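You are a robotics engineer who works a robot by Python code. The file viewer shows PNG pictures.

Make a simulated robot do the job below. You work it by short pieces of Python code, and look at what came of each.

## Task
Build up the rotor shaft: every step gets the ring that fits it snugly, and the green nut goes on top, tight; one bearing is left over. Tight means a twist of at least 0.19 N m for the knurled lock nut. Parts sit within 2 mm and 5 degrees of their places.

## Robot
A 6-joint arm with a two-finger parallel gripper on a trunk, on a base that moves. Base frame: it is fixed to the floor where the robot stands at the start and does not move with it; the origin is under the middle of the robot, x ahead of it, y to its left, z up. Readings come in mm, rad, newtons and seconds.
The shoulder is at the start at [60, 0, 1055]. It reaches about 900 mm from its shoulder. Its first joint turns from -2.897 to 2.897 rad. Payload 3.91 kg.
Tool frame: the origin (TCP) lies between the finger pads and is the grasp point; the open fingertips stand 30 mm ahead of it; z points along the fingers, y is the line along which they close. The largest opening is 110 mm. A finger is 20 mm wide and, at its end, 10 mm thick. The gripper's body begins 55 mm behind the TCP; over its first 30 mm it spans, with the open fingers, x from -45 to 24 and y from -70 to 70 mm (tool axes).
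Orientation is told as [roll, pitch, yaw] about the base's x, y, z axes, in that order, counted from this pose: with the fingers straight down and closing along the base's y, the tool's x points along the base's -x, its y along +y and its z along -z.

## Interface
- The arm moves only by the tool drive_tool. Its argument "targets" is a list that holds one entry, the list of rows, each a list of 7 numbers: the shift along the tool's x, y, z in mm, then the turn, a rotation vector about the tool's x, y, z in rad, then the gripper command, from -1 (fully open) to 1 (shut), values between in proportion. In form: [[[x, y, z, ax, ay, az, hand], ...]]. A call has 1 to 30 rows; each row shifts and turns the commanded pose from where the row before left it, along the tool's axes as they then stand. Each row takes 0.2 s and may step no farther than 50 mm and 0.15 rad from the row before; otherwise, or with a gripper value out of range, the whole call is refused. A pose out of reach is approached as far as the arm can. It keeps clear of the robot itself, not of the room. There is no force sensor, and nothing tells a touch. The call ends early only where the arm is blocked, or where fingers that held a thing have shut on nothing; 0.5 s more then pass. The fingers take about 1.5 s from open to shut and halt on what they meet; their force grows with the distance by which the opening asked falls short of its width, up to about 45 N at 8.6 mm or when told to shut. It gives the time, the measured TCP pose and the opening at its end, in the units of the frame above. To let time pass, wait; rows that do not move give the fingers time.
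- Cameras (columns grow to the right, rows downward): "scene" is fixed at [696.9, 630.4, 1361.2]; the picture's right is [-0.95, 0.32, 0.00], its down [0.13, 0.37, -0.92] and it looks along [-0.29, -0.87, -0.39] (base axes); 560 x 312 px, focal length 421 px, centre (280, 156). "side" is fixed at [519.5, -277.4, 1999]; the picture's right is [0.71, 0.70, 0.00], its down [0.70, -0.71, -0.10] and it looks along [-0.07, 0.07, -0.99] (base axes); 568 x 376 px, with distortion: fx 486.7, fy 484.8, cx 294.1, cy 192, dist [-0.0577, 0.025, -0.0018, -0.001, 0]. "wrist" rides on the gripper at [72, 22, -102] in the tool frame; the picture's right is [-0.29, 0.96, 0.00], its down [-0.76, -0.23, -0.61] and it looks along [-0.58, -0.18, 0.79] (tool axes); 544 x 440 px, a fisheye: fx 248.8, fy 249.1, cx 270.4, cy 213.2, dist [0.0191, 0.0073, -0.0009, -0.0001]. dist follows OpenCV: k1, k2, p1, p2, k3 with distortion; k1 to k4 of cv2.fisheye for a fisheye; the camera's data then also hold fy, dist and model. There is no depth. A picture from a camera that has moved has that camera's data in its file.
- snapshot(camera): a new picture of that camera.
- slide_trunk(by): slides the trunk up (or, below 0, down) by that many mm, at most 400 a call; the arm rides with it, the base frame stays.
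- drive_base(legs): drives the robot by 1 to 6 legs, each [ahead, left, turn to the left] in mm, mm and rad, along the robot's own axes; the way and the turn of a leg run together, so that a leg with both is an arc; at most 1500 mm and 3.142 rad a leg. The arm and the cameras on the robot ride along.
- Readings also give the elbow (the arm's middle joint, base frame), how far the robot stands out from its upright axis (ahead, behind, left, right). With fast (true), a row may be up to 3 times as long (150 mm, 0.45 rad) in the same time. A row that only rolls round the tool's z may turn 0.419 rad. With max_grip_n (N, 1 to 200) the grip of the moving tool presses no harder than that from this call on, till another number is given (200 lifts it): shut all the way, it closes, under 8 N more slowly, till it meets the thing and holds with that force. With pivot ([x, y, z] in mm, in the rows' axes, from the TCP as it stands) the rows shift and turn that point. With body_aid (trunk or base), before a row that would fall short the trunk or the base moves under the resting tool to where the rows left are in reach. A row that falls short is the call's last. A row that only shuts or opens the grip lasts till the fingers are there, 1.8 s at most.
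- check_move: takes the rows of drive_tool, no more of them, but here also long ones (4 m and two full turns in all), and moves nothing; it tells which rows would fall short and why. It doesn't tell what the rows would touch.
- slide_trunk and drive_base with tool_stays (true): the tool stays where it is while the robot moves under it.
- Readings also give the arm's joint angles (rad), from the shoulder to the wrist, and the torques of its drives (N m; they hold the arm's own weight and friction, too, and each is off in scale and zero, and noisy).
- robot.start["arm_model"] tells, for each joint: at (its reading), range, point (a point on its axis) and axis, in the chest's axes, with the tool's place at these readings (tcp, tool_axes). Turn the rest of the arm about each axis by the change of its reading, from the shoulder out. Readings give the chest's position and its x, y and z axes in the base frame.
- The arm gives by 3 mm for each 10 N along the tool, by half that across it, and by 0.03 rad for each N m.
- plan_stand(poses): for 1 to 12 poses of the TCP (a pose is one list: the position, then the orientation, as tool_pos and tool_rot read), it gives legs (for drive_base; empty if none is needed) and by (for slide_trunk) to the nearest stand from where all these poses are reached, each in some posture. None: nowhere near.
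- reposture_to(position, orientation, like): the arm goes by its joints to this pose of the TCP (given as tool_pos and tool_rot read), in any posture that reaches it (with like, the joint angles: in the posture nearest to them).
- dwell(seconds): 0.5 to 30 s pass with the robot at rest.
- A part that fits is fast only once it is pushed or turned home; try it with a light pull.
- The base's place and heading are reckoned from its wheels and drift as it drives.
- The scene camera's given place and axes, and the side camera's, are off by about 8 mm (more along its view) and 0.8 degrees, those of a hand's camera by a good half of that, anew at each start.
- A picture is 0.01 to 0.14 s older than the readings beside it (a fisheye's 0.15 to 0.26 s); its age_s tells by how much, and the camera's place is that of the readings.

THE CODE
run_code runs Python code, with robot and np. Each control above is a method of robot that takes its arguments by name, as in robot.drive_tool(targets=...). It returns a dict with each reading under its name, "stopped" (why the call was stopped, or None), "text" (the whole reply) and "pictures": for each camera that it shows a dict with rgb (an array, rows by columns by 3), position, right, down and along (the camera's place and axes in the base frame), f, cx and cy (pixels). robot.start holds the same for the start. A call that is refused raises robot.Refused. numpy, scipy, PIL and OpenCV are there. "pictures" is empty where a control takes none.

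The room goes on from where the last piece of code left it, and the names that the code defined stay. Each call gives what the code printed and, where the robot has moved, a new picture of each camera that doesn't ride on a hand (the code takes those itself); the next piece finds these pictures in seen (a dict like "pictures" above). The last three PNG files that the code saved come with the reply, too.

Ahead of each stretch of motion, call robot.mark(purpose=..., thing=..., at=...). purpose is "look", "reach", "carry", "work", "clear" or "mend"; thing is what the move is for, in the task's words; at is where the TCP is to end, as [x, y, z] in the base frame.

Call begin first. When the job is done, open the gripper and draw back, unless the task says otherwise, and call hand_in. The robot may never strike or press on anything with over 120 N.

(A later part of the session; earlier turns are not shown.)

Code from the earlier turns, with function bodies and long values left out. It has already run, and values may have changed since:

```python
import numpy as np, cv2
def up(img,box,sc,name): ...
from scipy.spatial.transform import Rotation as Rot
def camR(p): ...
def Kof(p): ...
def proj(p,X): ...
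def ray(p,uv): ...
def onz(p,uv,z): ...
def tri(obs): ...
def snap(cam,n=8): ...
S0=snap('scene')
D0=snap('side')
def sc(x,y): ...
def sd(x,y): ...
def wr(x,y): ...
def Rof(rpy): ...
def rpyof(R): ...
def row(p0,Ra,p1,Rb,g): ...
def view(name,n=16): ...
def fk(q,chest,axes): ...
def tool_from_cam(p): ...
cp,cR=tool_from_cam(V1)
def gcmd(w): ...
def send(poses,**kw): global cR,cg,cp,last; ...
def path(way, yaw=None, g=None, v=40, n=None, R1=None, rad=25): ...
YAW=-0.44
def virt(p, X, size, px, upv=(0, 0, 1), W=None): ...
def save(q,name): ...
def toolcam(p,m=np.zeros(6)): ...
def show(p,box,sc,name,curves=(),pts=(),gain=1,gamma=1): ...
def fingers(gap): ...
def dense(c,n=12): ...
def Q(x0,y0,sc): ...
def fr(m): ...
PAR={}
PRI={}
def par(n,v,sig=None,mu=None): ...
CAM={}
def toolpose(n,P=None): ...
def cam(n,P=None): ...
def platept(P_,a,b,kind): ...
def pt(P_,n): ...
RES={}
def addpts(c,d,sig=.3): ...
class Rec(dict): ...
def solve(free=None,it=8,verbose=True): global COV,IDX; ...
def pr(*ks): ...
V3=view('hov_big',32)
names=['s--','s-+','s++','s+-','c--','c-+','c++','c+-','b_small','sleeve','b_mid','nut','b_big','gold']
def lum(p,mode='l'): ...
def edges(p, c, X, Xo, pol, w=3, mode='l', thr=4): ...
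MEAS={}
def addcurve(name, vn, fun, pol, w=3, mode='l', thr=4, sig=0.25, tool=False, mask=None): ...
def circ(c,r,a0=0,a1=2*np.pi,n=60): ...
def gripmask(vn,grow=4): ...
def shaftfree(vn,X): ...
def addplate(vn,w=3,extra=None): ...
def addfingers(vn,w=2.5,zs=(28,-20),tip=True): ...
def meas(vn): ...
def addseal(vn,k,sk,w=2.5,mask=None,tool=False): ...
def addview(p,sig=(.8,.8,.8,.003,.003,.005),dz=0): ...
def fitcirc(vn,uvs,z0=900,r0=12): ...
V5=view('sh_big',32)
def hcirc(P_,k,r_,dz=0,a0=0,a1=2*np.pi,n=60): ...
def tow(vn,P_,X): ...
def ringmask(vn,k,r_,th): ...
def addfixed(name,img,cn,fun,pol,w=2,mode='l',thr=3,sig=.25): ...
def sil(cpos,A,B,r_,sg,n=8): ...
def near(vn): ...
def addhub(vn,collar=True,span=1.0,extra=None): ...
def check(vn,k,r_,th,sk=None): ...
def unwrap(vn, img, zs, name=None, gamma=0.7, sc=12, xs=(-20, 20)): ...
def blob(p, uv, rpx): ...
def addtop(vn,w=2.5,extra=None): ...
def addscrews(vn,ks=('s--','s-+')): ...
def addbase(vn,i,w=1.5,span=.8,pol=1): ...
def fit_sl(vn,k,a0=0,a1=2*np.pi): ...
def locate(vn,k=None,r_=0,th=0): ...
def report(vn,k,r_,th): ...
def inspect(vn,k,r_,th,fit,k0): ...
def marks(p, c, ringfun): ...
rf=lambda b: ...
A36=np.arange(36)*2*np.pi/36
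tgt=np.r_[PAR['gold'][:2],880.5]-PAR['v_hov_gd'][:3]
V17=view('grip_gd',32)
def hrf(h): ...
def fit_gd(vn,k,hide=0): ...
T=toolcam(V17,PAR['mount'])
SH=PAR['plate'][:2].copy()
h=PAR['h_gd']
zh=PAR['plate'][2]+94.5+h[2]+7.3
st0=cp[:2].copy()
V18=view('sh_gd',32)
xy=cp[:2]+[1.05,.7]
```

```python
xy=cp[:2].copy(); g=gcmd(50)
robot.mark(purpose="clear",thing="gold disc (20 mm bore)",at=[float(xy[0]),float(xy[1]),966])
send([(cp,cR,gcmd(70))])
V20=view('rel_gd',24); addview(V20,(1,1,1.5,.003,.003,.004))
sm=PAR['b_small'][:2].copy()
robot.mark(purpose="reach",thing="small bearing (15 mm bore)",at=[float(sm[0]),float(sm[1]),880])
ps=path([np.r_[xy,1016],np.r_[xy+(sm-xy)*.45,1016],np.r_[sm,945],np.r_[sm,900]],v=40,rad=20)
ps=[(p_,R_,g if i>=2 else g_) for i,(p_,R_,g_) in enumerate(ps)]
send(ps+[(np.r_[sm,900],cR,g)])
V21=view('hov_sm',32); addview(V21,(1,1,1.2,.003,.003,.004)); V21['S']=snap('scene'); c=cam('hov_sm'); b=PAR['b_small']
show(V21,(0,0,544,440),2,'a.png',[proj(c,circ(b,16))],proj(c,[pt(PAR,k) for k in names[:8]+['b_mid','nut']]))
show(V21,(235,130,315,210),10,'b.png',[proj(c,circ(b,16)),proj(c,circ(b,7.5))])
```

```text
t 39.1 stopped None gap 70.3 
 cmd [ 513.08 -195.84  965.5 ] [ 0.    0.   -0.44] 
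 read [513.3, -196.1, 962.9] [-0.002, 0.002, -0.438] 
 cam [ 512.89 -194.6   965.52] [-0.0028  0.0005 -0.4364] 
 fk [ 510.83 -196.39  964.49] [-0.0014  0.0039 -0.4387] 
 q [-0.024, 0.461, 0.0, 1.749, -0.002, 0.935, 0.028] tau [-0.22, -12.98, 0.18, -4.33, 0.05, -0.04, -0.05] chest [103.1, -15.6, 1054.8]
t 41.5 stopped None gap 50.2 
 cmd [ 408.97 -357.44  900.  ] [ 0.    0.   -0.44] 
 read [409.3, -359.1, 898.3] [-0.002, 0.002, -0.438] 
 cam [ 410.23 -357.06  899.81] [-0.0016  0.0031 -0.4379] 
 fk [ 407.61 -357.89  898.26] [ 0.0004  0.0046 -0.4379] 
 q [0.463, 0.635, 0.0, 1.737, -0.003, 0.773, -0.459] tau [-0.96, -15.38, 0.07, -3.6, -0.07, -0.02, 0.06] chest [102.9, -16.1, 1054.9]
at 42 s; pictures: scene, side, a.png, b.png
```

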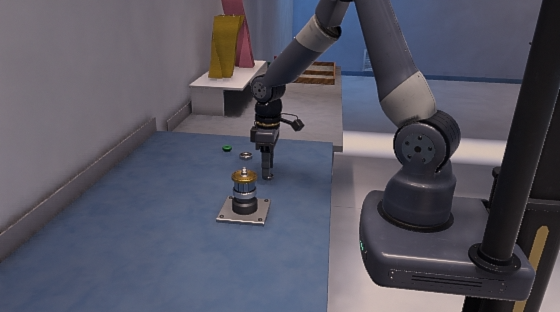

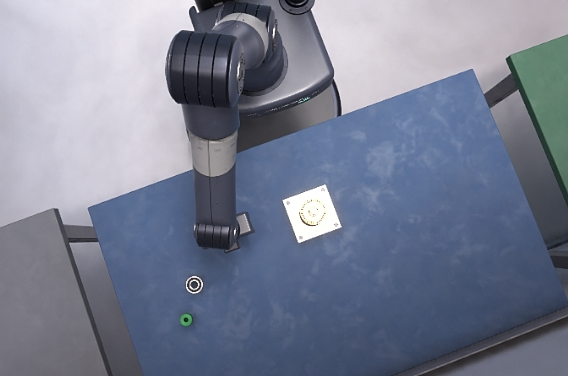

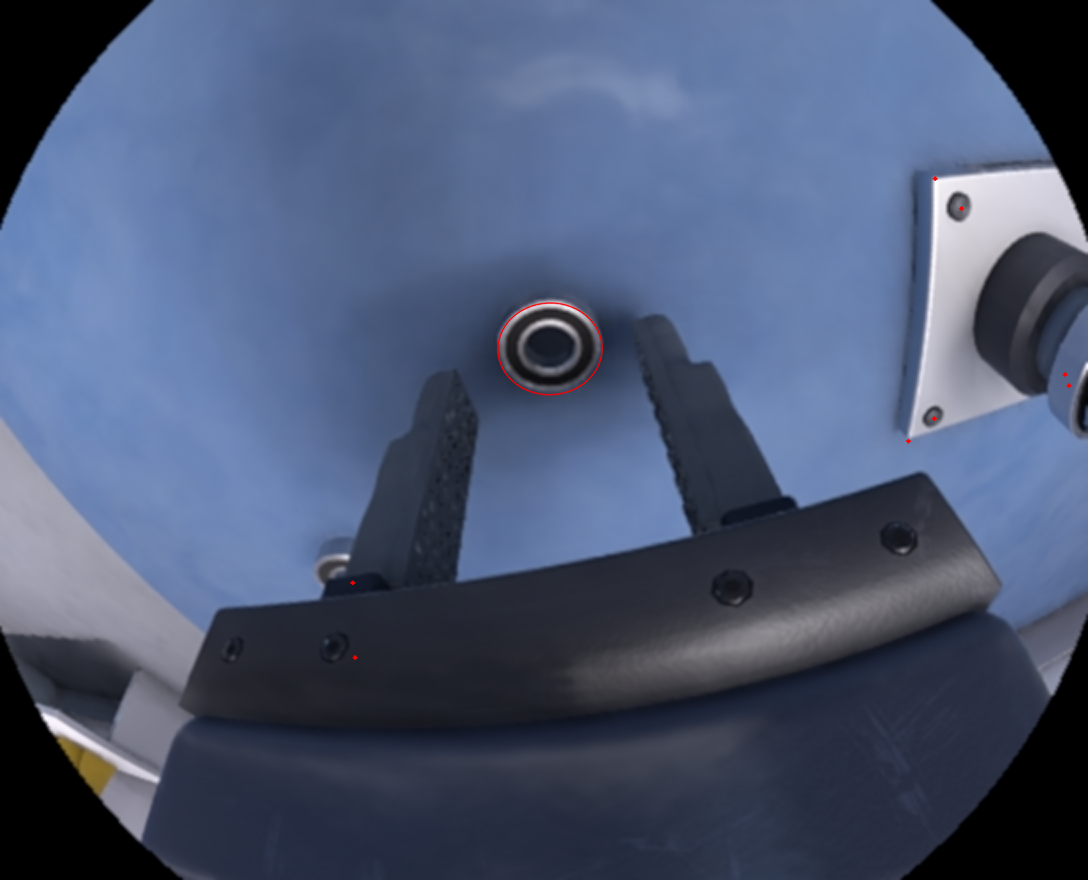

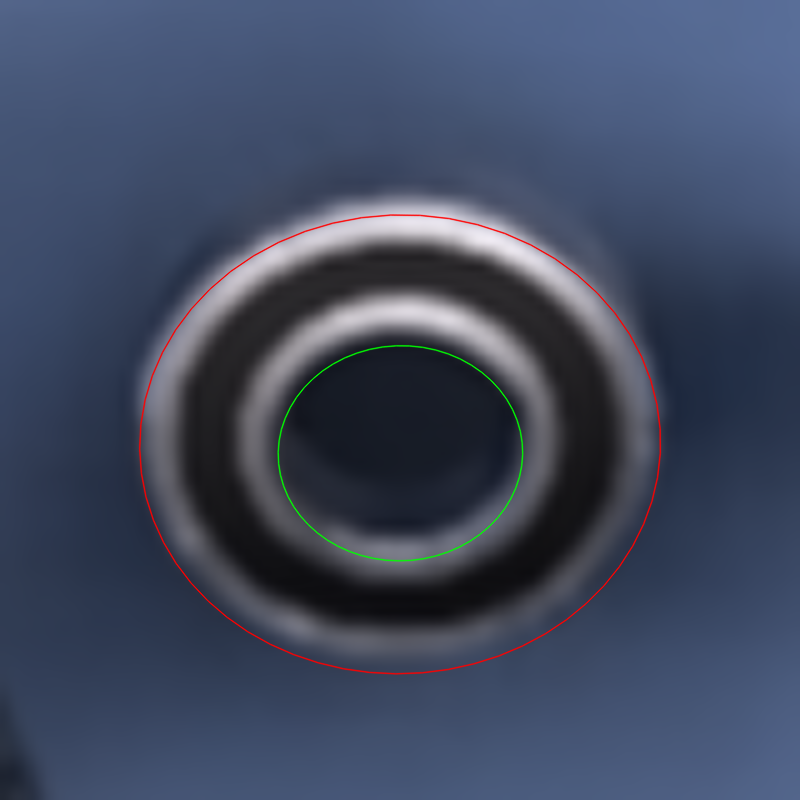

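```python
addpts('hov_sm',{'b_small':Q(235,130,10)(398,437)},.7); solve(['v_hov_sm'],verbose=False)
for it in range(2):
    addseal('hov_sm','b_small','seal_small',2); addscrews('hov_sm',('s--','s+-')); addhub('hov_sm',False,.9)
    solve(verbose=False)
print({k:round(float(np.sqrt(np.mean(f(PAR)**2))),2) for k,f in RES.items() if 'hov_sm' in k})
pr('mount','plate','b_small','seal_small','v_hov_sm','nut','b_mid')
tgt=np.r_[PAR['b_small'][:2],PAR['b_small'][2]+23.0]-PAR['v_hov_sm'][:3]; print(tgt)
assert np.linalg.norm(tgt-[409,-357.4,880.5])<3.5
send(path([tgt],n=3)+[(tgt,cR,1.0)])
V22=view('grip_sm',32); addview(V22)
par('h_sm',[0,0,23,0,0],np.array([1.5,.2,1.5,.02,.02]))
def fit_sm(vn,k,a0=0,a1=2*np.pi):
    for w in(2.5,2):
        addcurve('si',vn,lambda P_,o:hcirc(P_,k,P_['seal_small'][0]+o,0,a0,a1),-1,w,tool=True,sig=.15)
        addcurve('so',vn,lambda P_,o:hcirc(P_,k,P_['seal_small'][1]+o,0,a0,a1),1,w,tool=True,sig=.15)
        solve([k],verbose=w==2)
    print(k,PAR[k].round(3))
fit_sm('grip_sm','h_sm'); T=toolcam(V22,PAR['mount'])
show(V22,(220,145,340,235),8,'a.png',[proj(T,hcirc(PAR,'h_sm',r_)) for r_ in(7.5,16)],meas('grip_sm'),gamma=.7)
```

```text
{'pts_hov_sm_b_small': 0.6, 'hov_sm:b_small_si': 0.45, 'hov_sm:b_small_so': 0.44, 'pts_hov_sm_s--': 1.24, 'hov_sm:hub': 0.39}
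mount [-1.764  -3.7855 10.0557 -0.0055  0.005   0.0004] +- [0.2001 0.125  0.2646 0.0006 0.001  0.0009]
plate [ 511.53 -196.97  857.82   -0.43   54.35   43.89    1.85] +- [0.34 0.33 0.5  0.   0.09 0.08 0.09]
b_small [ 409.13 -357.15  857.3 ] +- [0.41 0.47 0.54]
seal_small [ 9.9  13.57] +- [0.03 0.04]
v_hov_sm [ 0.5925  0.0602  1.0526 -0.0003  0.0002  0.0006] +- [0.4264 0.4555 0.4695 0.0024 0.002  0.0016]
nut [ 479.4  -576.77  862.02] +- [0.65 1.14 0.87]
b_mid [ 435.62 -507.54  860.06] +- [0.58 0.67 0.66]
[ 408.53535689 -357.20704464  879.25005339]
t 43.0 stopped None gap 30.8 
 cmd [ 408.54 -357.21  879.25] [ 0.    0.   -0.44] 
 read [409.0, -358.1, 881.3] [-0.002, -0.001, -0.438] 
 cam [ 409.09 -356.92  881.64] [-0.0014 -0.0015 -0.4373] 
 fk [ 406.42 -357.46  879.81] [ 0.0003 -0.0003 -0.4381] 
 q [0.466, 0.675, 0.0, 1.749, 0.0, 0.717, -0.464] tau [0.03, -11.85, 0.08, -2.74, -0.19, -0.01, 0.05] chest [102.8, -15.8, 1054.9]
{'grip_sm:si': 0.64, 'grip_sm:so': 0.5}
h_sm [-1.447 -0.026 22.17   0.002  0.006]
at 43 s; pictures: scene, side, a.png
```

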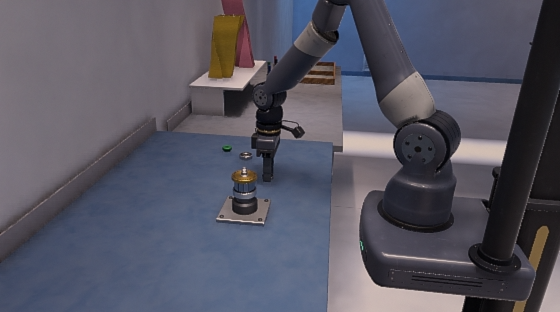

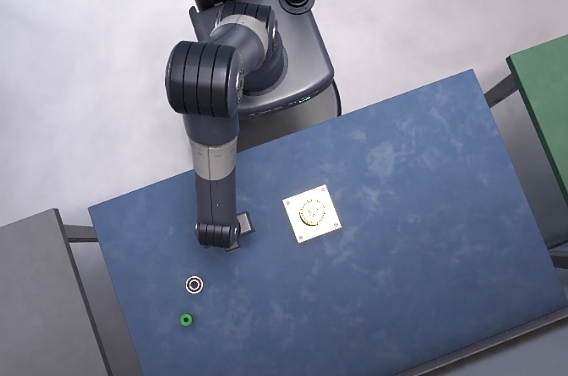

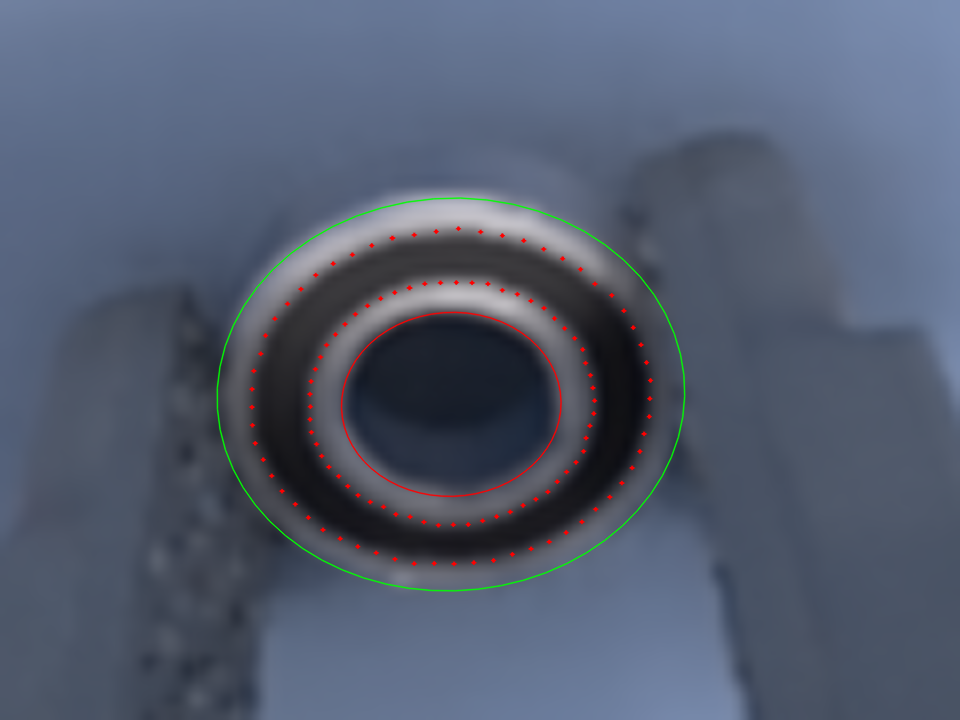

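```python
SH=PAR['plate'][:2].copy(); h=PAR['h_sm']; xy=SH-(cR@h[:3])[:2]+[.5,-.9]; zh=PAR['plate'][2]+105.5+h[2]+9
print(xy,zh)
robot.mark(purpose="carry",thing="small bearing (15 mm bore)",at=[float(xy[0]),float(xy[1]),978])
st0=cp[:2].copy()
send(path([np.r_[st0,930],np.r_[xy+(st0-xy)*.4,1016],np.r_[xy,1016],np.r_[xy,zh]],v=38,rad=14)+[(np.r_[xy,zh],cR,1.0)])
V23=view('sh_sm',32); addview(V23,(1,1,1,.003,.003,.004)); V23['S']=snap('scene')
par('h_sm2',PAR['h_sm'],np.array([.5,.1,.7,.01,.03])); fit_sm('sh_sm','h_sm2')
OCC=[(0,30,32),(30,88,31),(60,108,16)]
locate('sh_sm','h_sm2',16,9); pr('v_sh_sm'); report('sh_sm','h_sm2',16,9)
```

```text
[ 510.73514568 -197.23154231] 994.4913221567676
t 45.4 stopped None gap 31.0 
 cmd [ 510.74 -197.23  994.49] [ 0.    0.   -0.44] 
 read [510.4, -196.3, 992.8] [-0.002, 0.001, -0.437] 
 cam [ 512.07 -196.86  993.09] [ 0.0005  0.0013 -0.4381] 
 fk [ 509.8  -197.03  992.76] [ 0.0003  0.003  -0.439 ] 
 q [-0.021, 0.407, 0.0, 1.721, 0.0, 1.016, 0.024] tau [0.23, -12.79, 0.26, -5.55, 0.05, -0.04, 0.0] chest [103.1, -15.7, 1054.9]
{'sh_sm:si': 1.84, 'sh_sm:so': 1.91}
h_sm2 [-1.415 -0.037 22.203  0.003  0.016]
{'sh_sm:pl1': 0.38, 'sh_sm:pl2': 0.38, 'sh_sm:pl3': 0.23, 'pts_sh_sm_s--': 0.25}
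v_sh_sm [ 0.2954  1.5541  0.5869  0.0021 -0.001   0.0001] +- [0.3619 0.3847 0.1881 0.0027 0.0026 0.001 ]
tool [ 511.03 -195.68  995.08] bottom rel plate [  0.65   0.76 106.05] top [  0.78   0.7  115.05]
at 45 s; pictures: scene, side, a.png, b.png
```

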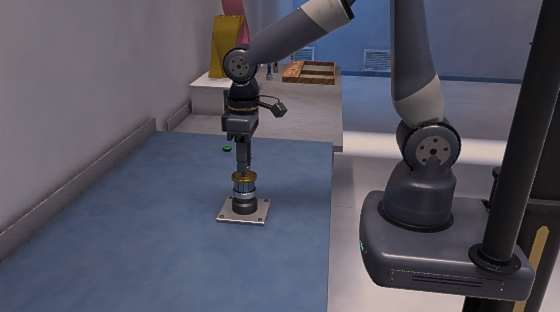

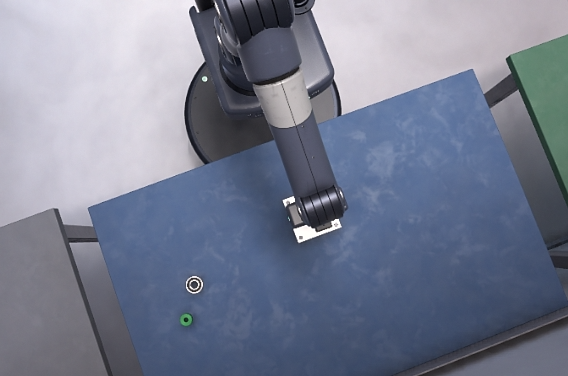

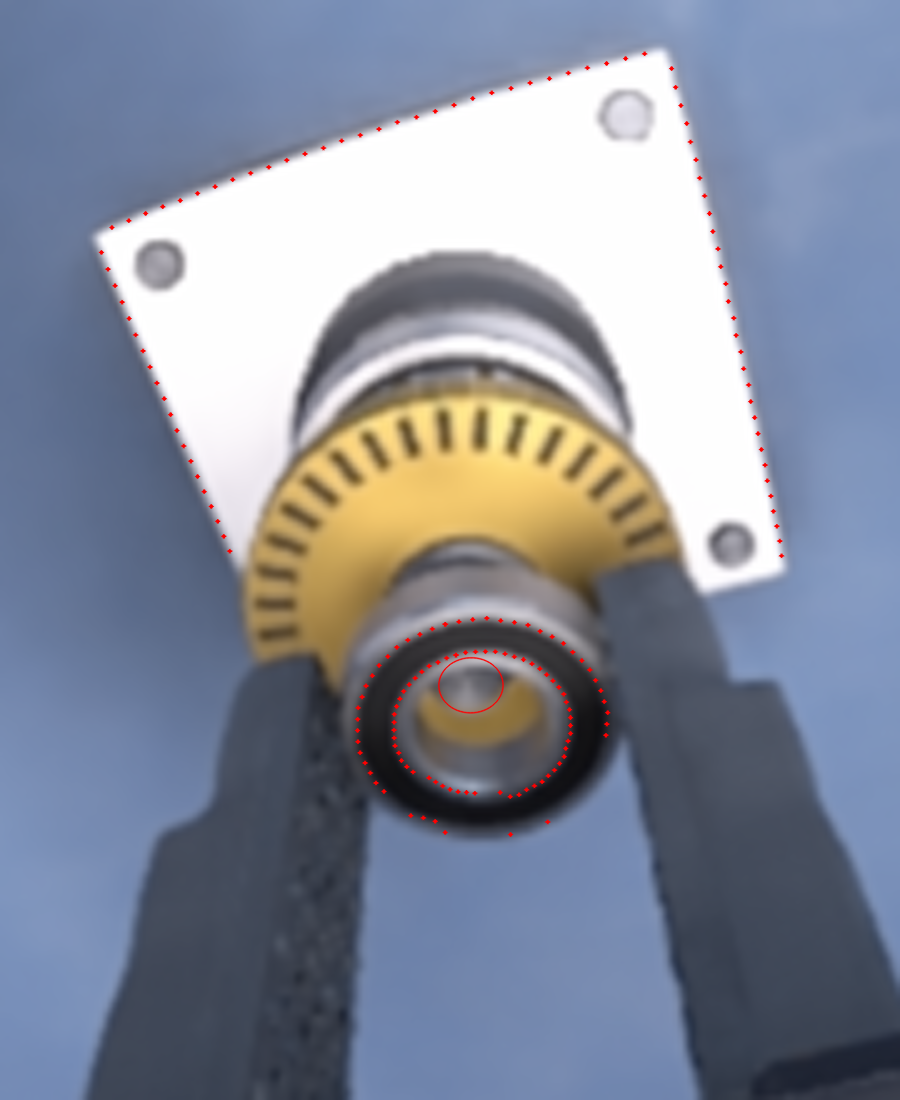

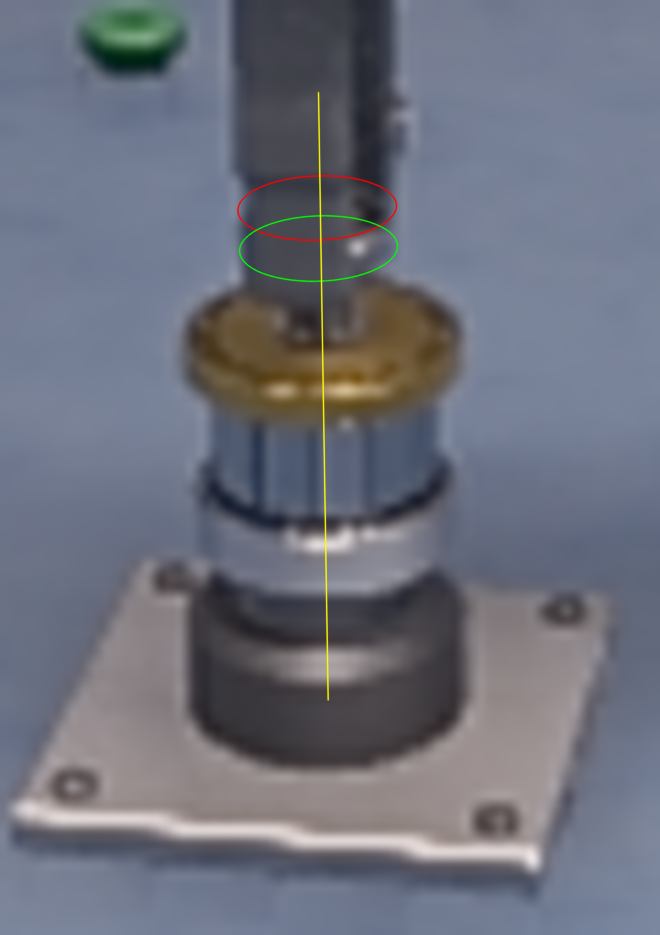

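```python
xy=cp[:2]+[-.6,-.75]
robot.mark(purpose="work",thing="small bearing (15 mm bore)",at=[float(xy[0]),float(xy[1]),978])
send([(np.r_[xy,zz],cR,1.0) for zz in(992.5,989,984.5,979.5,975.5,975.5)])
V24=inspect('seat_sm','h_sm3',16,9,lambda vn,k:fit_sm(vn,k,-1.3,1.8),'h_sm')
show(V24,(240,155,320,230),11,'c.png',gamma=.8)
```

```text
t 46.7 stopped None gap 31.0 
 cmd [ 510.14 -197.98  975.5 ] [ 0.    0.   -0.44] 
 read [509.8, -197.1, 978.9] [-0.002, -0.001, -0.437] 
 cam [ 510.43 -196.63  977.77] [-0.0001 -0.001  -0.4365] 
 fk [ 508.34 -197.1   979.03] [ 0.0019 -0.0007 -0.4411] 
 q [-0.017, 0.429, 0.0, 1.742, 0.002, 0.97, 0.021] tau [0.19, -8.43, 0.24, -4.05, -0.35, -0.46, 0.01] chest [102.8, -15.0, 1054.9]
{'seat_sm:si': 0.66, 'seat_sm:so': 0.54}
h_sm3 [-1.278  0.039 21.558  0.002 -0.016]
{'seat_sm:pl1': 0.37, 'seat_sm:pl2': 0.34, 'seat_sm:pl3': 0.17, 'pts_seat_sm_s--': 0.42}
v_seat_sm [-0.1245  1.6915  3.222   0.0015 -0.0011  0.0006] +- [0.4078 0.4516 0.1764 0.0035 0.0033 0.001 ]
tool [ 510.01 -196.29  978.72] bottom rel plate [-0.19  0.14 90.34] top [-0.32  0.21 99.34]
at 47 s; pictures: scene, side, a.png, b.png, c.png
```

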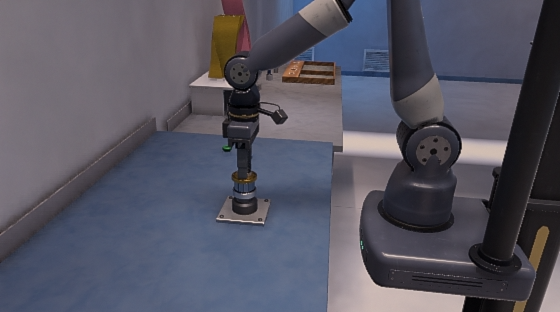

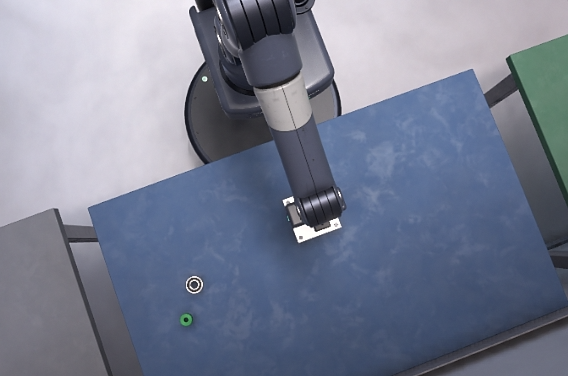

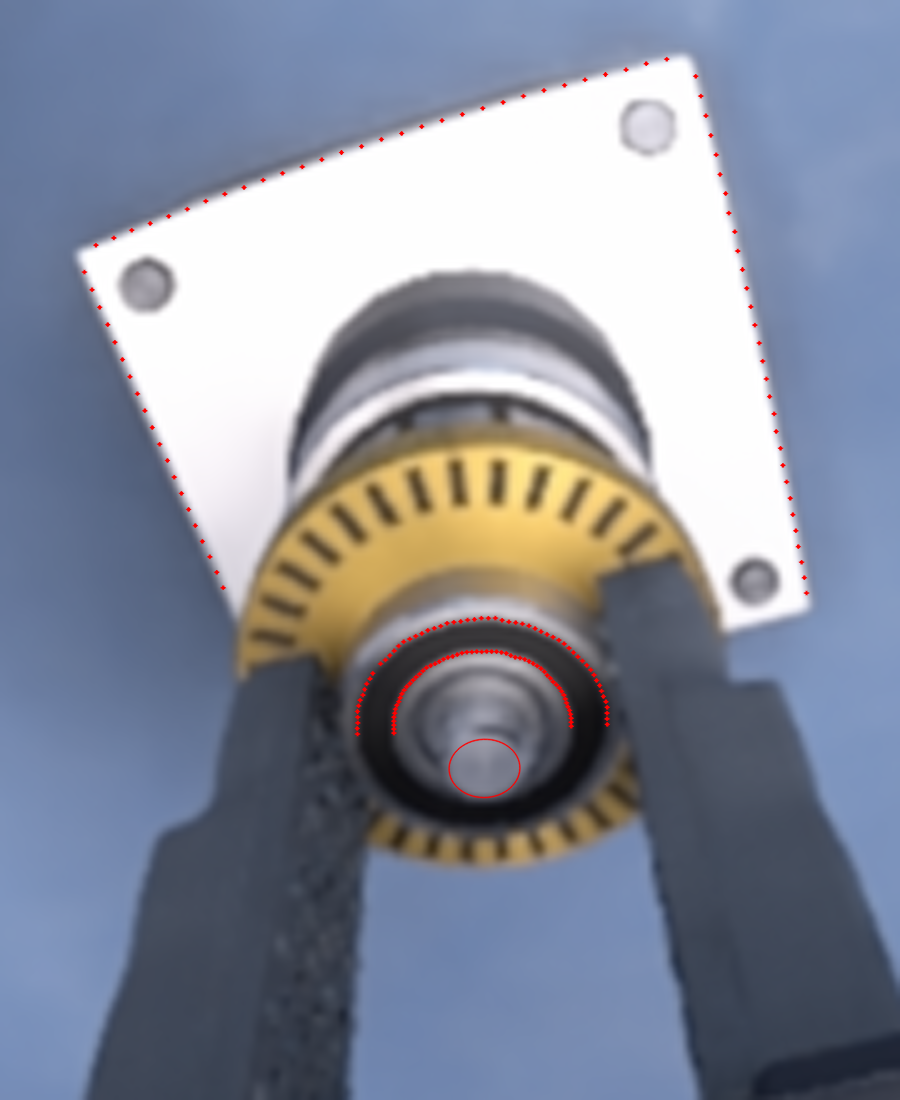

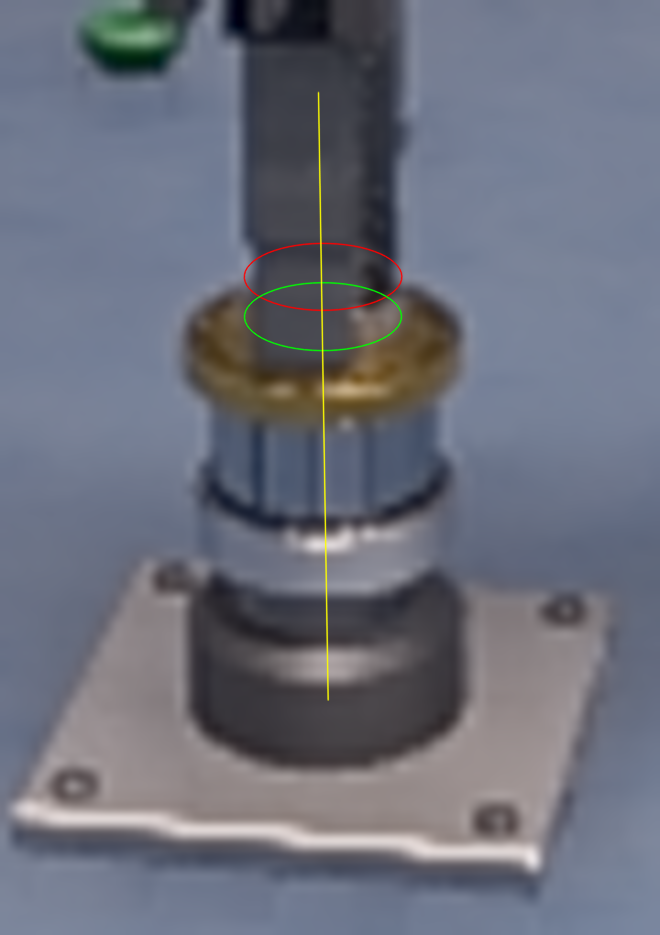

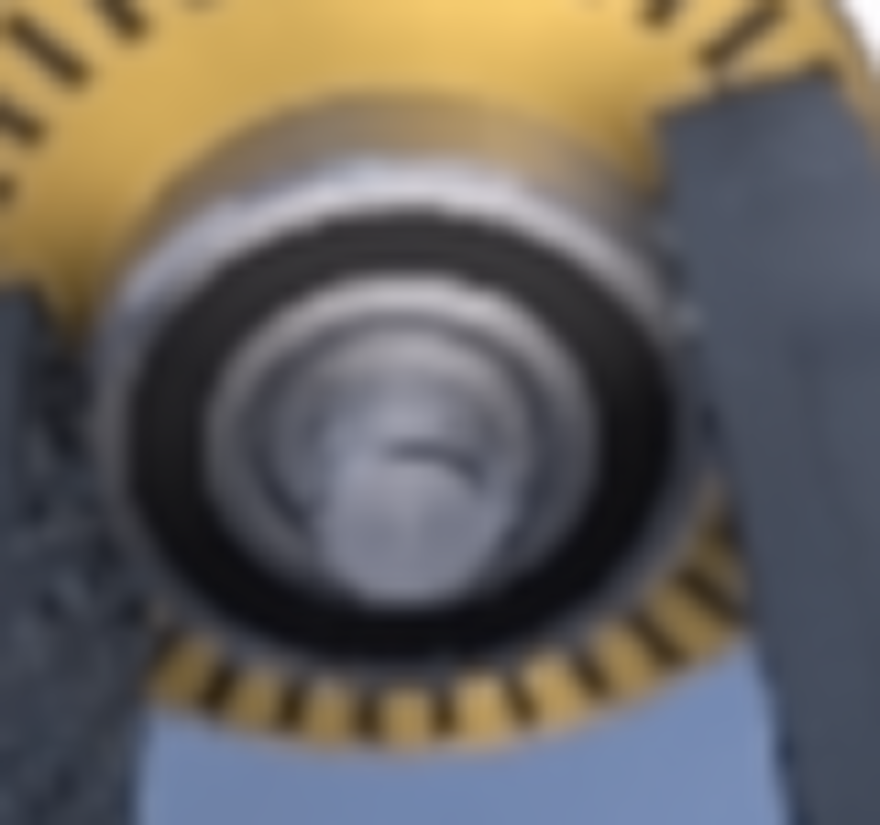

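```python
xy=cp[:2].copy(); g=gcmd(48)
robot.mark(purpose="clear",thing="small bearing (15 mm bore)",at=[float(xy[0]),float(xy[1]),979])
send([(np.r_[xy,978.5],cR,g),(np.r_[xy,978.5],cR,g)])
V25=view('rel_sm',24); addview(V25,(1,1,1.5,.003,.003,.004))
nt=PAR['nut'][:2].copy()
robot.mark(purpose="reach",thing="green nut",at=[float(nt[0]),float(nt[1]),882])
ps=path([np.r_[xy,1016],np.r_[xy+(nt-xy)*.25,1016],np.r_[nt,945],np.r_[nt,904]],v=42,rad=20)
n=len(ps); yw=YAW+np.cumsum(np.r_[0,.05,np.ones(n-4)*.135,.08,.03]); print(n,yw[-1])
ps=[(p_,Rof([0,0,y_]),g) for (p_,_,_),y_ in zip(ps,yw)]
send(ps+[ps[-1]])
V26=view('hov_nut',32); addview(V26,(1,1,1.2,.003,.003,.006)); V26['S']=snap('scene'); c=cam('hov_nut'); b=PAR['nut']
show(V26,(0,0,544,440),2,'a.png',[proj(c,circ(b,15))],proj(c,[pt(PAR,k) for k in names[:8]+['b_mid','nut']]))
show(V26,(235,130,315,210),10,'b.png',[proj(c,circ(b,15)),proj(c,circ(b,5))])
show(V26['S'],(205,130,275,230),10,'c.png',gamma=.7)
```

```text
t 47.3 stopped None gap 47.7 
 cmd [ 510.14 -197.98  978.5 ] [ 0.    0.   -0.44] 
 read [509.4, -199.5, 976.3] [-0.002, -0.001, -0.438] 
 cam [ 511.96 -197.77  978.69] [-0.0004  0.0002 -0.4395] 
 fk [ 507.91 -199.64  976.35] [ 0.0003  0.0009 -0.4372] 
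 q [-0.016, 0.431, 0.0, 1.742, 0.0, 0.969, 0.017] tau [-0.73, -12.76, 0.1, -5.32, -0.08, 0.13, 0.05] chest [102.7, -16.8, 1053.3]
13 0.9350000000000003
t 50.7 stopped None gap 47.7 
 cmd [ 479.4  -576.77  904.  ] [0.    0.    0.935] 
 read [478.1, -576.7, 904.5] [-0.004, -0.001, 0.933] 
 cam [ 478.55 -577.59  904.9 ] [-0.0026 -0.0006  0.934 ] 
 fk [ 477.29 -578.85  902.71] [-0.0029 -0.0014  0.9333] 
 q [0.597, 1.112, 0.0, 0.778, 0.002, 1.248, -1.967] tau [-0.39, -23.55, 0.14, -6.16, -0.05, 0.01, 0.07] chest [103.7, -17.9, 1054.4]
at 51 s; pictures: scene, side, a.png, b.png, c.png
```

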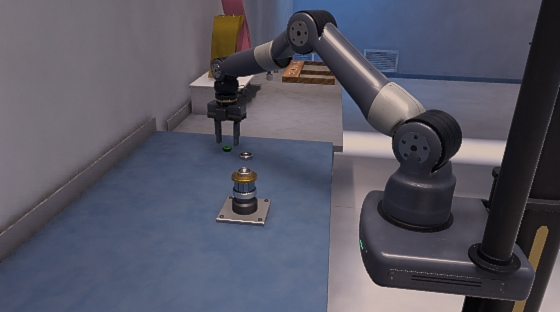

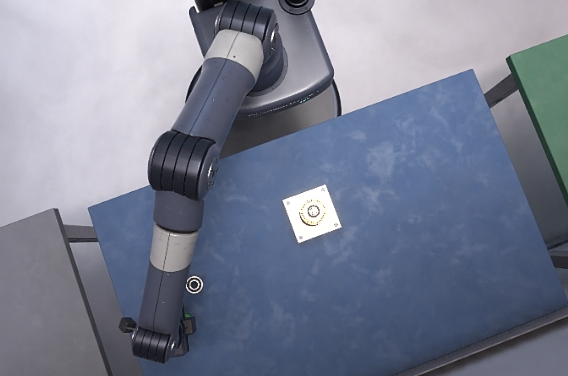

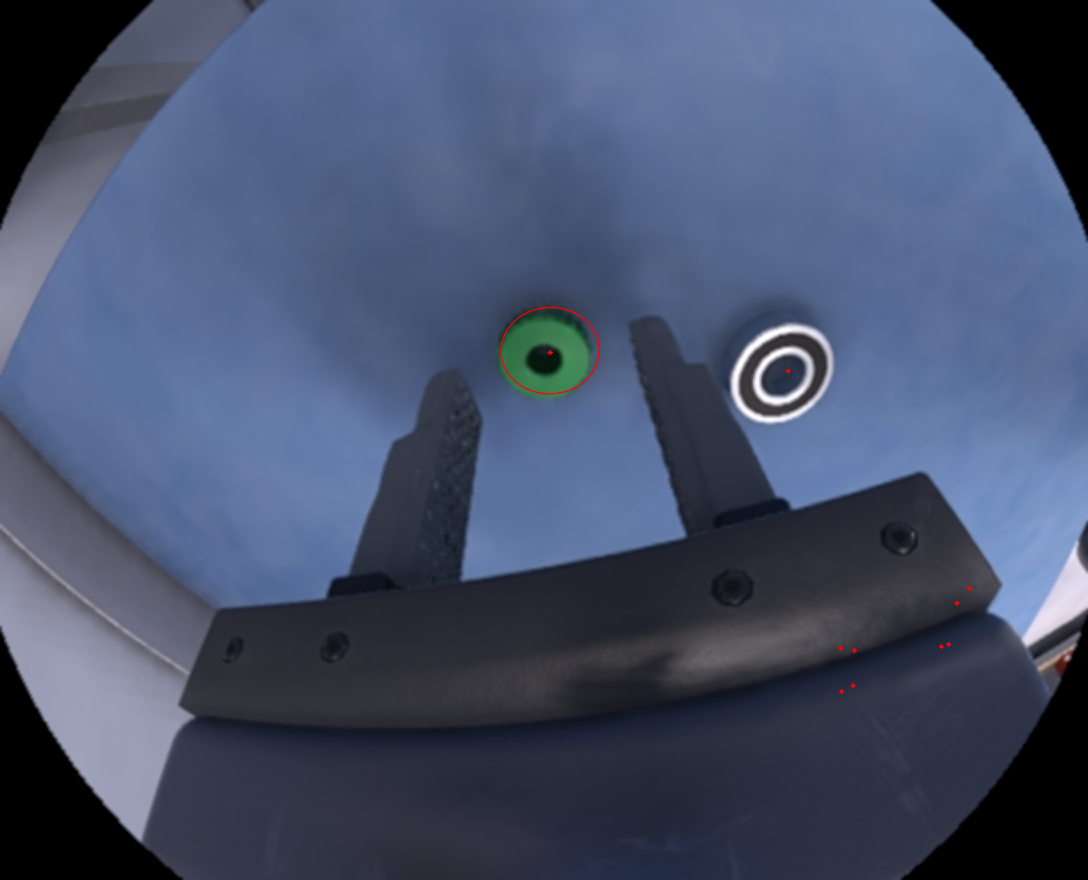

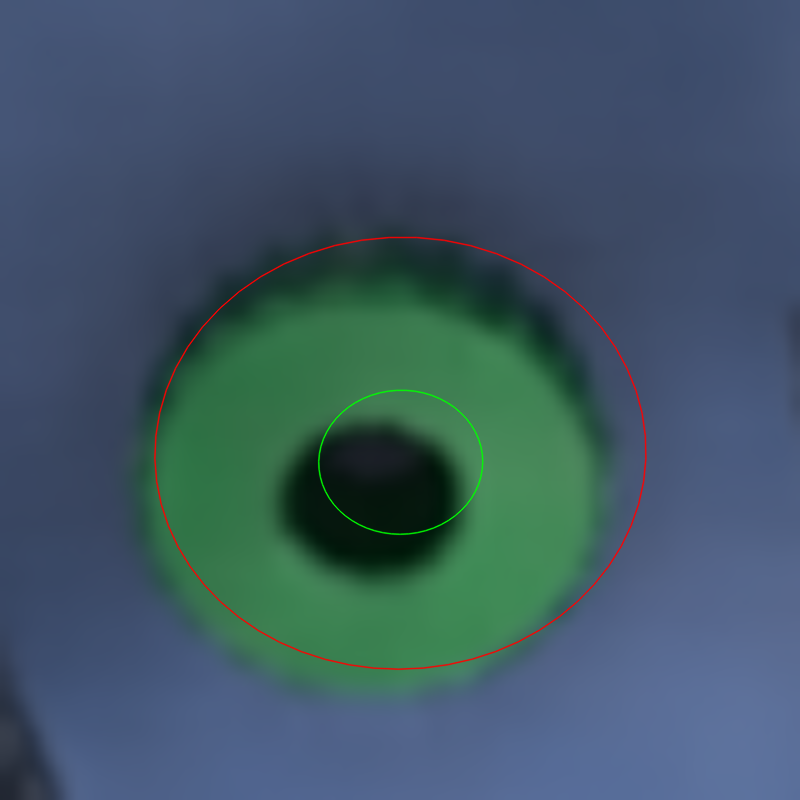

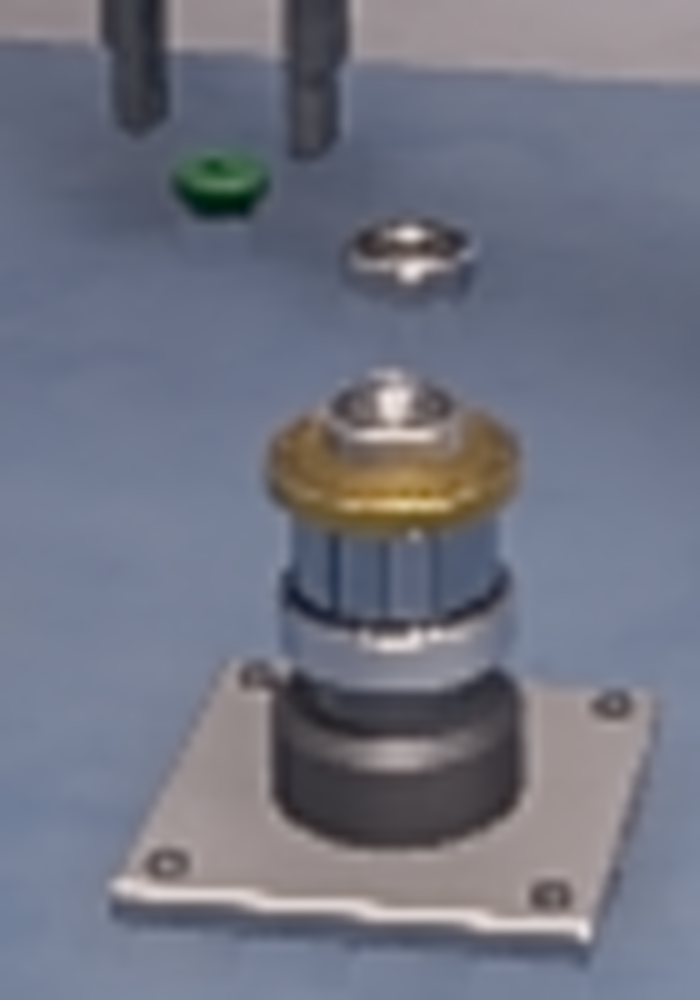

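```python
PRI['v_hov_nut']=(np.array([-.6,-.4,0,-.002,0,0]),np.array([1,1,1.2,.003,.003,.005]))
addpts('hov_nut',{'nut':Q(235,130,10)(371,502),'b_mid':np.array([390.8,186.5])},.6); solve(['v_hov_nut','nut'],verbose=False)
par('nut_r',[5.6,14.6],1.5)
for it in range(2):
    addseal('hov_nut','b_mid','seal_mid',2)
    addcurve('bore','hov_nut',lambda P_,o:circ(P_['nut'],P_['nut_r'][0]+o,n=30),1,2,sig=.15)
    addcurve('out','hov_nut',lambda P_,o:circ(P_['nut']-[0,0,.7],P_['nut_r'][1]+o,.7-1.6,.7+1.6,40),-1,2,'g',thr=3,sig=.3)
    addfixed('D0:nut',D0,'side',lambda P_,o:circ(P_['nut']-[0,0,1],P_['nut_r'][1]+o,n=30),-1,1.5,'g',sig=.3)
    solve(verbose=False)
print({k:round(float(np.sqrt(np.mean(f(PAR)**2))),2) for k,f in RES.items() if 'nut' in k})
pr('mount','plate','nut','nut_r','b_mid','seal_mid','v_hov_nut','b_small','sleeve')
b=PAR['nut']
def nutc(c,b): return [proj(c,circ(b-[0,0,.5],14.6)),proj(c,circ(b-[0,0,7],14.6)),proj(c,circ(b-[0,0,13.5],10)),proj(c,circ(b-[0,0,13.5],5.5))]
a1=show(V26,(245,150,300,205),9,None,nutc(cam('hov_nut'),b),gamma=.5)
a2=show(S0,(216,137,238,159),22,None,nutc(cam('scene'),b),gamma=.6)
a3=show(V5,(89,264,111,286),22,None,nutc(cam('sh_big'),b),gamma=.6)
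a4=show(V3,(0,275,22,297),22,None,nutc(cam('hov_big'),b),gamma=.6)
save(np.vstack([np.hstack([a1[:484,:484],a2]),np.hstack([a3,a4])]),'a.png')
b=PAR['b_mid'];show(V26,(358,150,422,218),10,'b.png',[proj(cam('hov_nut'),circ(b,r_)) for r_ in(8.5,20,7.5)])
```

```text
{'pts_scene_nut': 0.45, 'pts_hov_nut_nut': 1.36, 'hov_nut:b_mid_si': 0.33, 'hov_nut:b_mid_so': 0.4, 'hov_nut:bore': 0.65, 'hov_nut:out': 0.28, 'D0:nut': 0.12}
mount [-1.7409 -3.8293 10.0765 -0.0056  0.0048  0.    ] +- [0.188  0.1195 0.2431 0.0006 0.001  0.0009]
plate [ 511.65 -197.22  857.79   -0.43   54.35   43.89    1.85] +- [0.3  0.3  0.45 0.   0.09 0.07 0.08]
nut [ 480.08 -577.07  862.17] +- [0.53 0.59 0.62]
nut_r [ 5.4 14.4] +- [0.04 0.11]
b_mid [ 435.87 -507.84  860.07] +- [0.49 0.53 0.54]
seal_mid [11.6  16.84] +- [0.06 0.07]
v_hov_nut [-2.099  -0.1358 -0.7586 -0.0012 -0.0004 -0.0005] +- [0.53   0.68   0.7346 0.0026 0.0026 0.004 ]
b_small [ 409.37 -357.43  857.33] +- [0.37 0.39 0.46]
sleeve [ 328.73 -509.1   869.66] +- [0.51 0.56 0.58]
at 51 s; pictures: a.png, b.png
```

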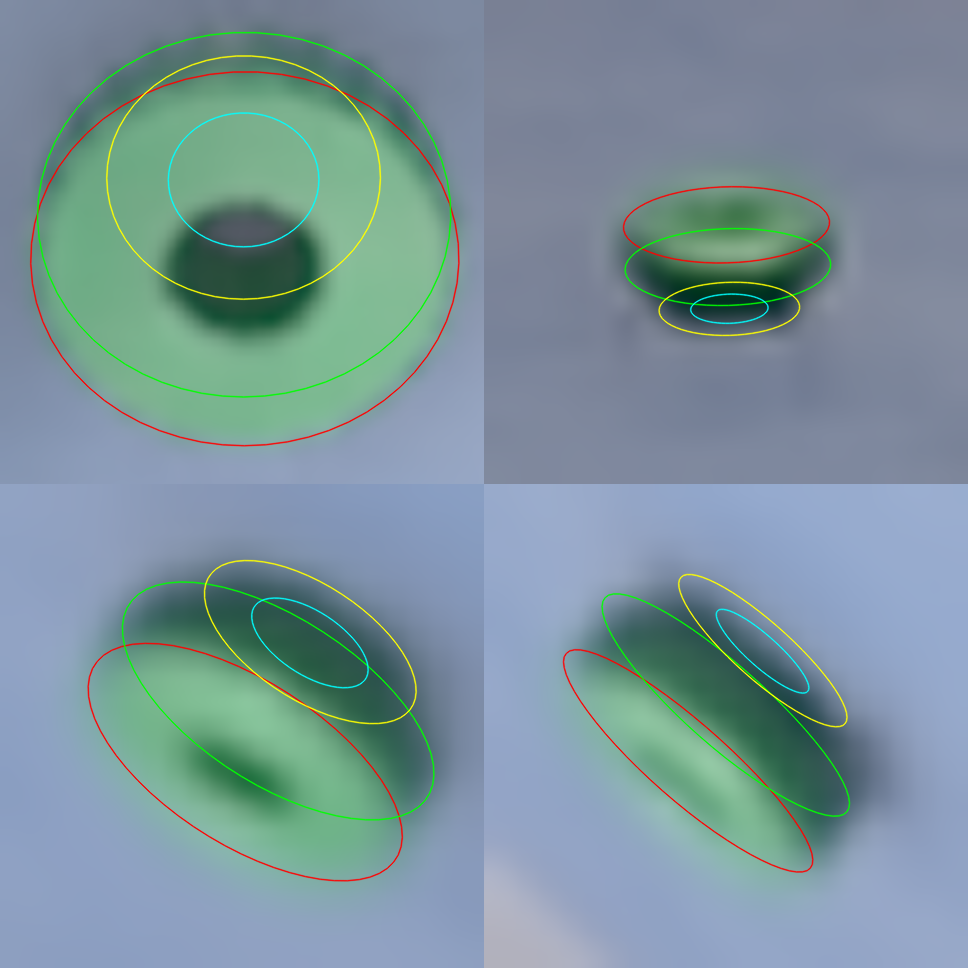

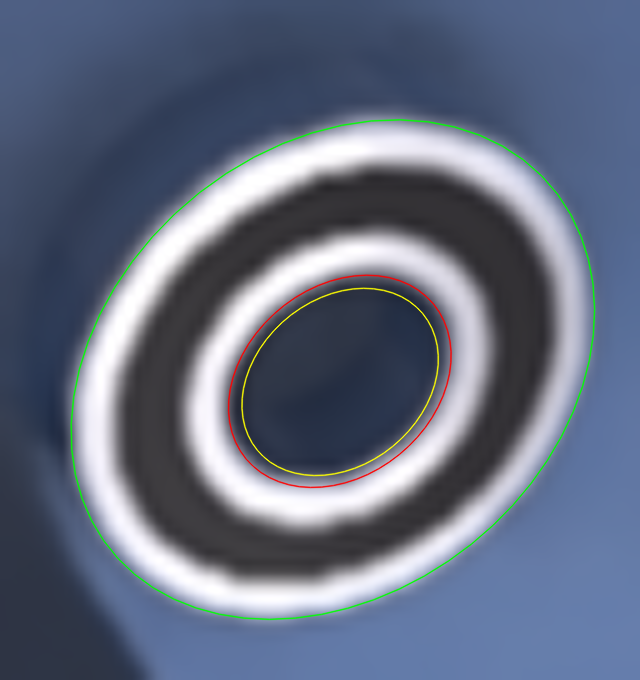

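```python
tgt=np.r_[PAR['nut'][:2],PAR['nut'][2]+20.0]-PAR['v_hov_nut'][:3]; print(tgt)
send(path([tgt],n=3)+[(tgt,cR,1.0)])
V27=view('grip_nut',32); addview(V27,(1.5,1.5,1.5,.003,.003,.006))
par('h_nut',[0,0,20,0,0],np.array([1.5,.2,1.5,.01,.01]))
def fit_nut(vn,k,v=True):
    for w in(3,2):
        addcurve('bore',vn,lambda P_,o:hcirc(P_,k,P_['nut_r'][0]+o,n=30),1,w,tool=True,sig=.2)
        addcurve('out',vn,lambda P_,o:hcirc(P_,k,P_['nut_r'][1]+o,.7,np.pi+.25-1.6,np.pi+.25+1.6,40),-1,w,'g',thr=3,tool=True,sig=.3)
        solve([k],verbose=v and w==2)
    print(k,PAR[k].round(3))
fit_nut('grip_nut','h_nut')
for w in(4,2): addseal('grip_nut','b_mid','seal_mid',w,mask=gripmask('grip_nut',2)); solve(['v_grip_nut'],verbose=w==2)
pr('v_grip_nut'); print(tow('grip_nut',PAR,PAR['h_nut'][None,:3]),PAR['nut'])
T=toolcam(V27,PAR['mount'])
show(V27,(220,145,450,255),5,'a.png',[proj(T,hcirc(PAR,'h_nut',r_)) for r_ in(5.4,14.5)],meas('grip_nut'),gamma=.7)
```

```text
[ 482.18135703 -576.9308335   882.92567253]
t 53.0 stopped None gap 28.4 
 cmd [ 482.18 -576.93  882.93] [0.    0.    0.935] 
 read [480.9, -577.5, 883.7] [0.001, 0.0, 0.933] 
 cam [ 481.93 -576.61  882.55] [-0.0006 -0.002   0.9349] 
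 fk [ 480.59 -578.95  882.43] [ 0.0015 -0.0011  0.934 ] 
 q [0.592, 1.148, 0.0, 0.771, 0.0, 1.223, -1.962] tau [-0.75, -23.95, 0.02, -6.2, -0.03, 0.05, 0.08] chest [103.7, -17.9, 1054.4]
{'grip_nut:bore': 1.0, 'grip_nut:out': 0.5}
h_nut [-0.17  -0.072 19.866 -0.001 -0.003]
{'grip_nut:b_mid_si': 0.32, 'grip_nut:b_mid_so': 0.32}
v_grip_nut [-0.7951 -0.0301 -1.3478  0.0004  0.0002  0.0009] +- [0.3984 0.3264 0.3592 0.0025 0.0026 0.0057]
[[ 481.54016509 -576.85883929  861.71180546]] [ 480.08239042 -577.06666265  862.16707792]
at 53 s; pictures: scene, side, a.png
```

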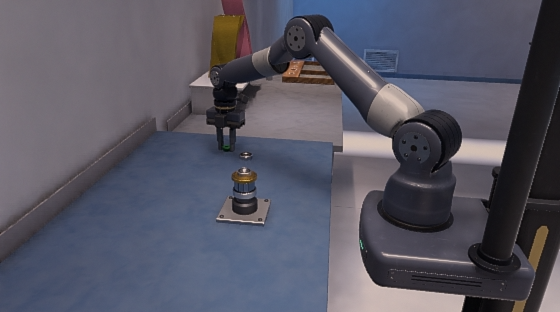

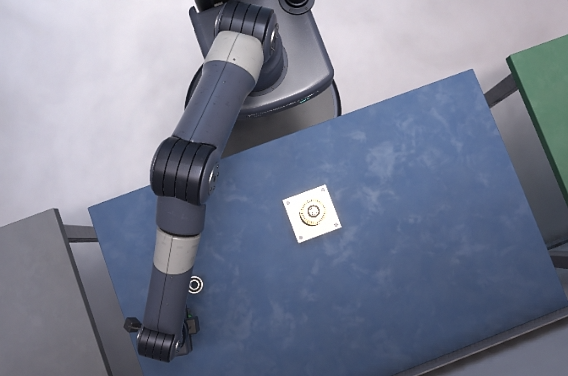

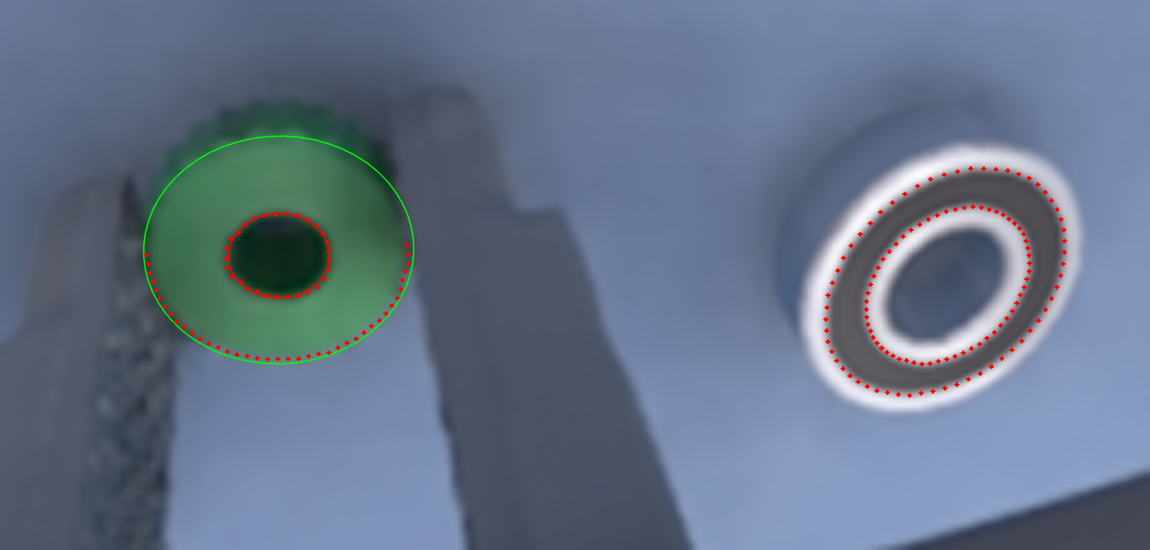

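```python
SH=PAR['plate'][:2].copy(); h=PAR['h_nut']; Y0=2.40; R1=Rof([0,0,Y0]); xy=SH-(R1@h[:3])[:2]+[.3,-1.0]; zh=PAR['plate'][2]+112.5+h[2]+13.3
print(xy,zh)
robot.mark(purpose="carry",thing="green nut",at=[float(xy[0]),float(xy[1]),995])
st0=cp[:2].copy()
ps=path([np.r_[st0,925],np.r_[xy+(st0-xy)*.22,1018],np.r_[xy,1018],np.r_[xy,zh]],v=38,rad=14)
n=len(ps); w=np.r_[0,.4,np.ones(n-4),.5,.1]; yw=rpyof(cR)[2]+np.cumsum(w)/w.sum()*(Y0-rpyof(cR)[2]); print(n,np.diff(yw).max())
ps=[(p_,Rof([0,0,y_]),1.0) for (p_,_,_),y_ in zip(ps,yw)]
send(ps+[ps[-1]]*2)
V28=view('sh_nut',32); addview(V28,(1.2,1.2,1.2,.003,.003,.006)); V28['S']=snap('scene')
par('h_nut2',PAR['h_nut'],np.array([.3,.1,.4,.01,.01])); c=cam('sh_nut')
show(V28,(0,0,544,440),2,'a.png',[],proj(c,[pt(PAR,k) for k in names[:8]+['b_mid']]))
show(V28,(205,100,345,240),7,'b.png',[proj(toolcam(V28,PAR['mount']),hcirc(PAR,'h_nut',r_)) for r_ in(5.4,14.5)])
show(V28['S'],(215,140,275,230),11,'c.png',gamma=.7)
```

```text
[ 512.02384037 -198.38337753] 1003.4599635042729
14 0.1331818181818183
t 57.2 stopped None gap 28.4 
 cmd [ 512.02 -198.38 1003.46] [0.  0.  2.4] 
 read [510.9, -196.7, 1002.2] [-0.004, -0.002, 2.398] 
 cam [ 511.86 -197.06 1004.03] [-0.0041 -0.0033  2.3961] 
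 fk [ 510.82 -196.13 1002.27] [-0.0038 -0.0033  2.3975] 
 q [-0.019, 0.389, 0.0, 1.709, 0.005, 1.045, -2.817] tau [-0.12, -11.54, 0.01, -5.73, 0.04, 0.01, -0.01] chest [104.1, -14.9, 1054.2]
at 57 s; pictures: scene, side, a.png, b.png, c.png
```

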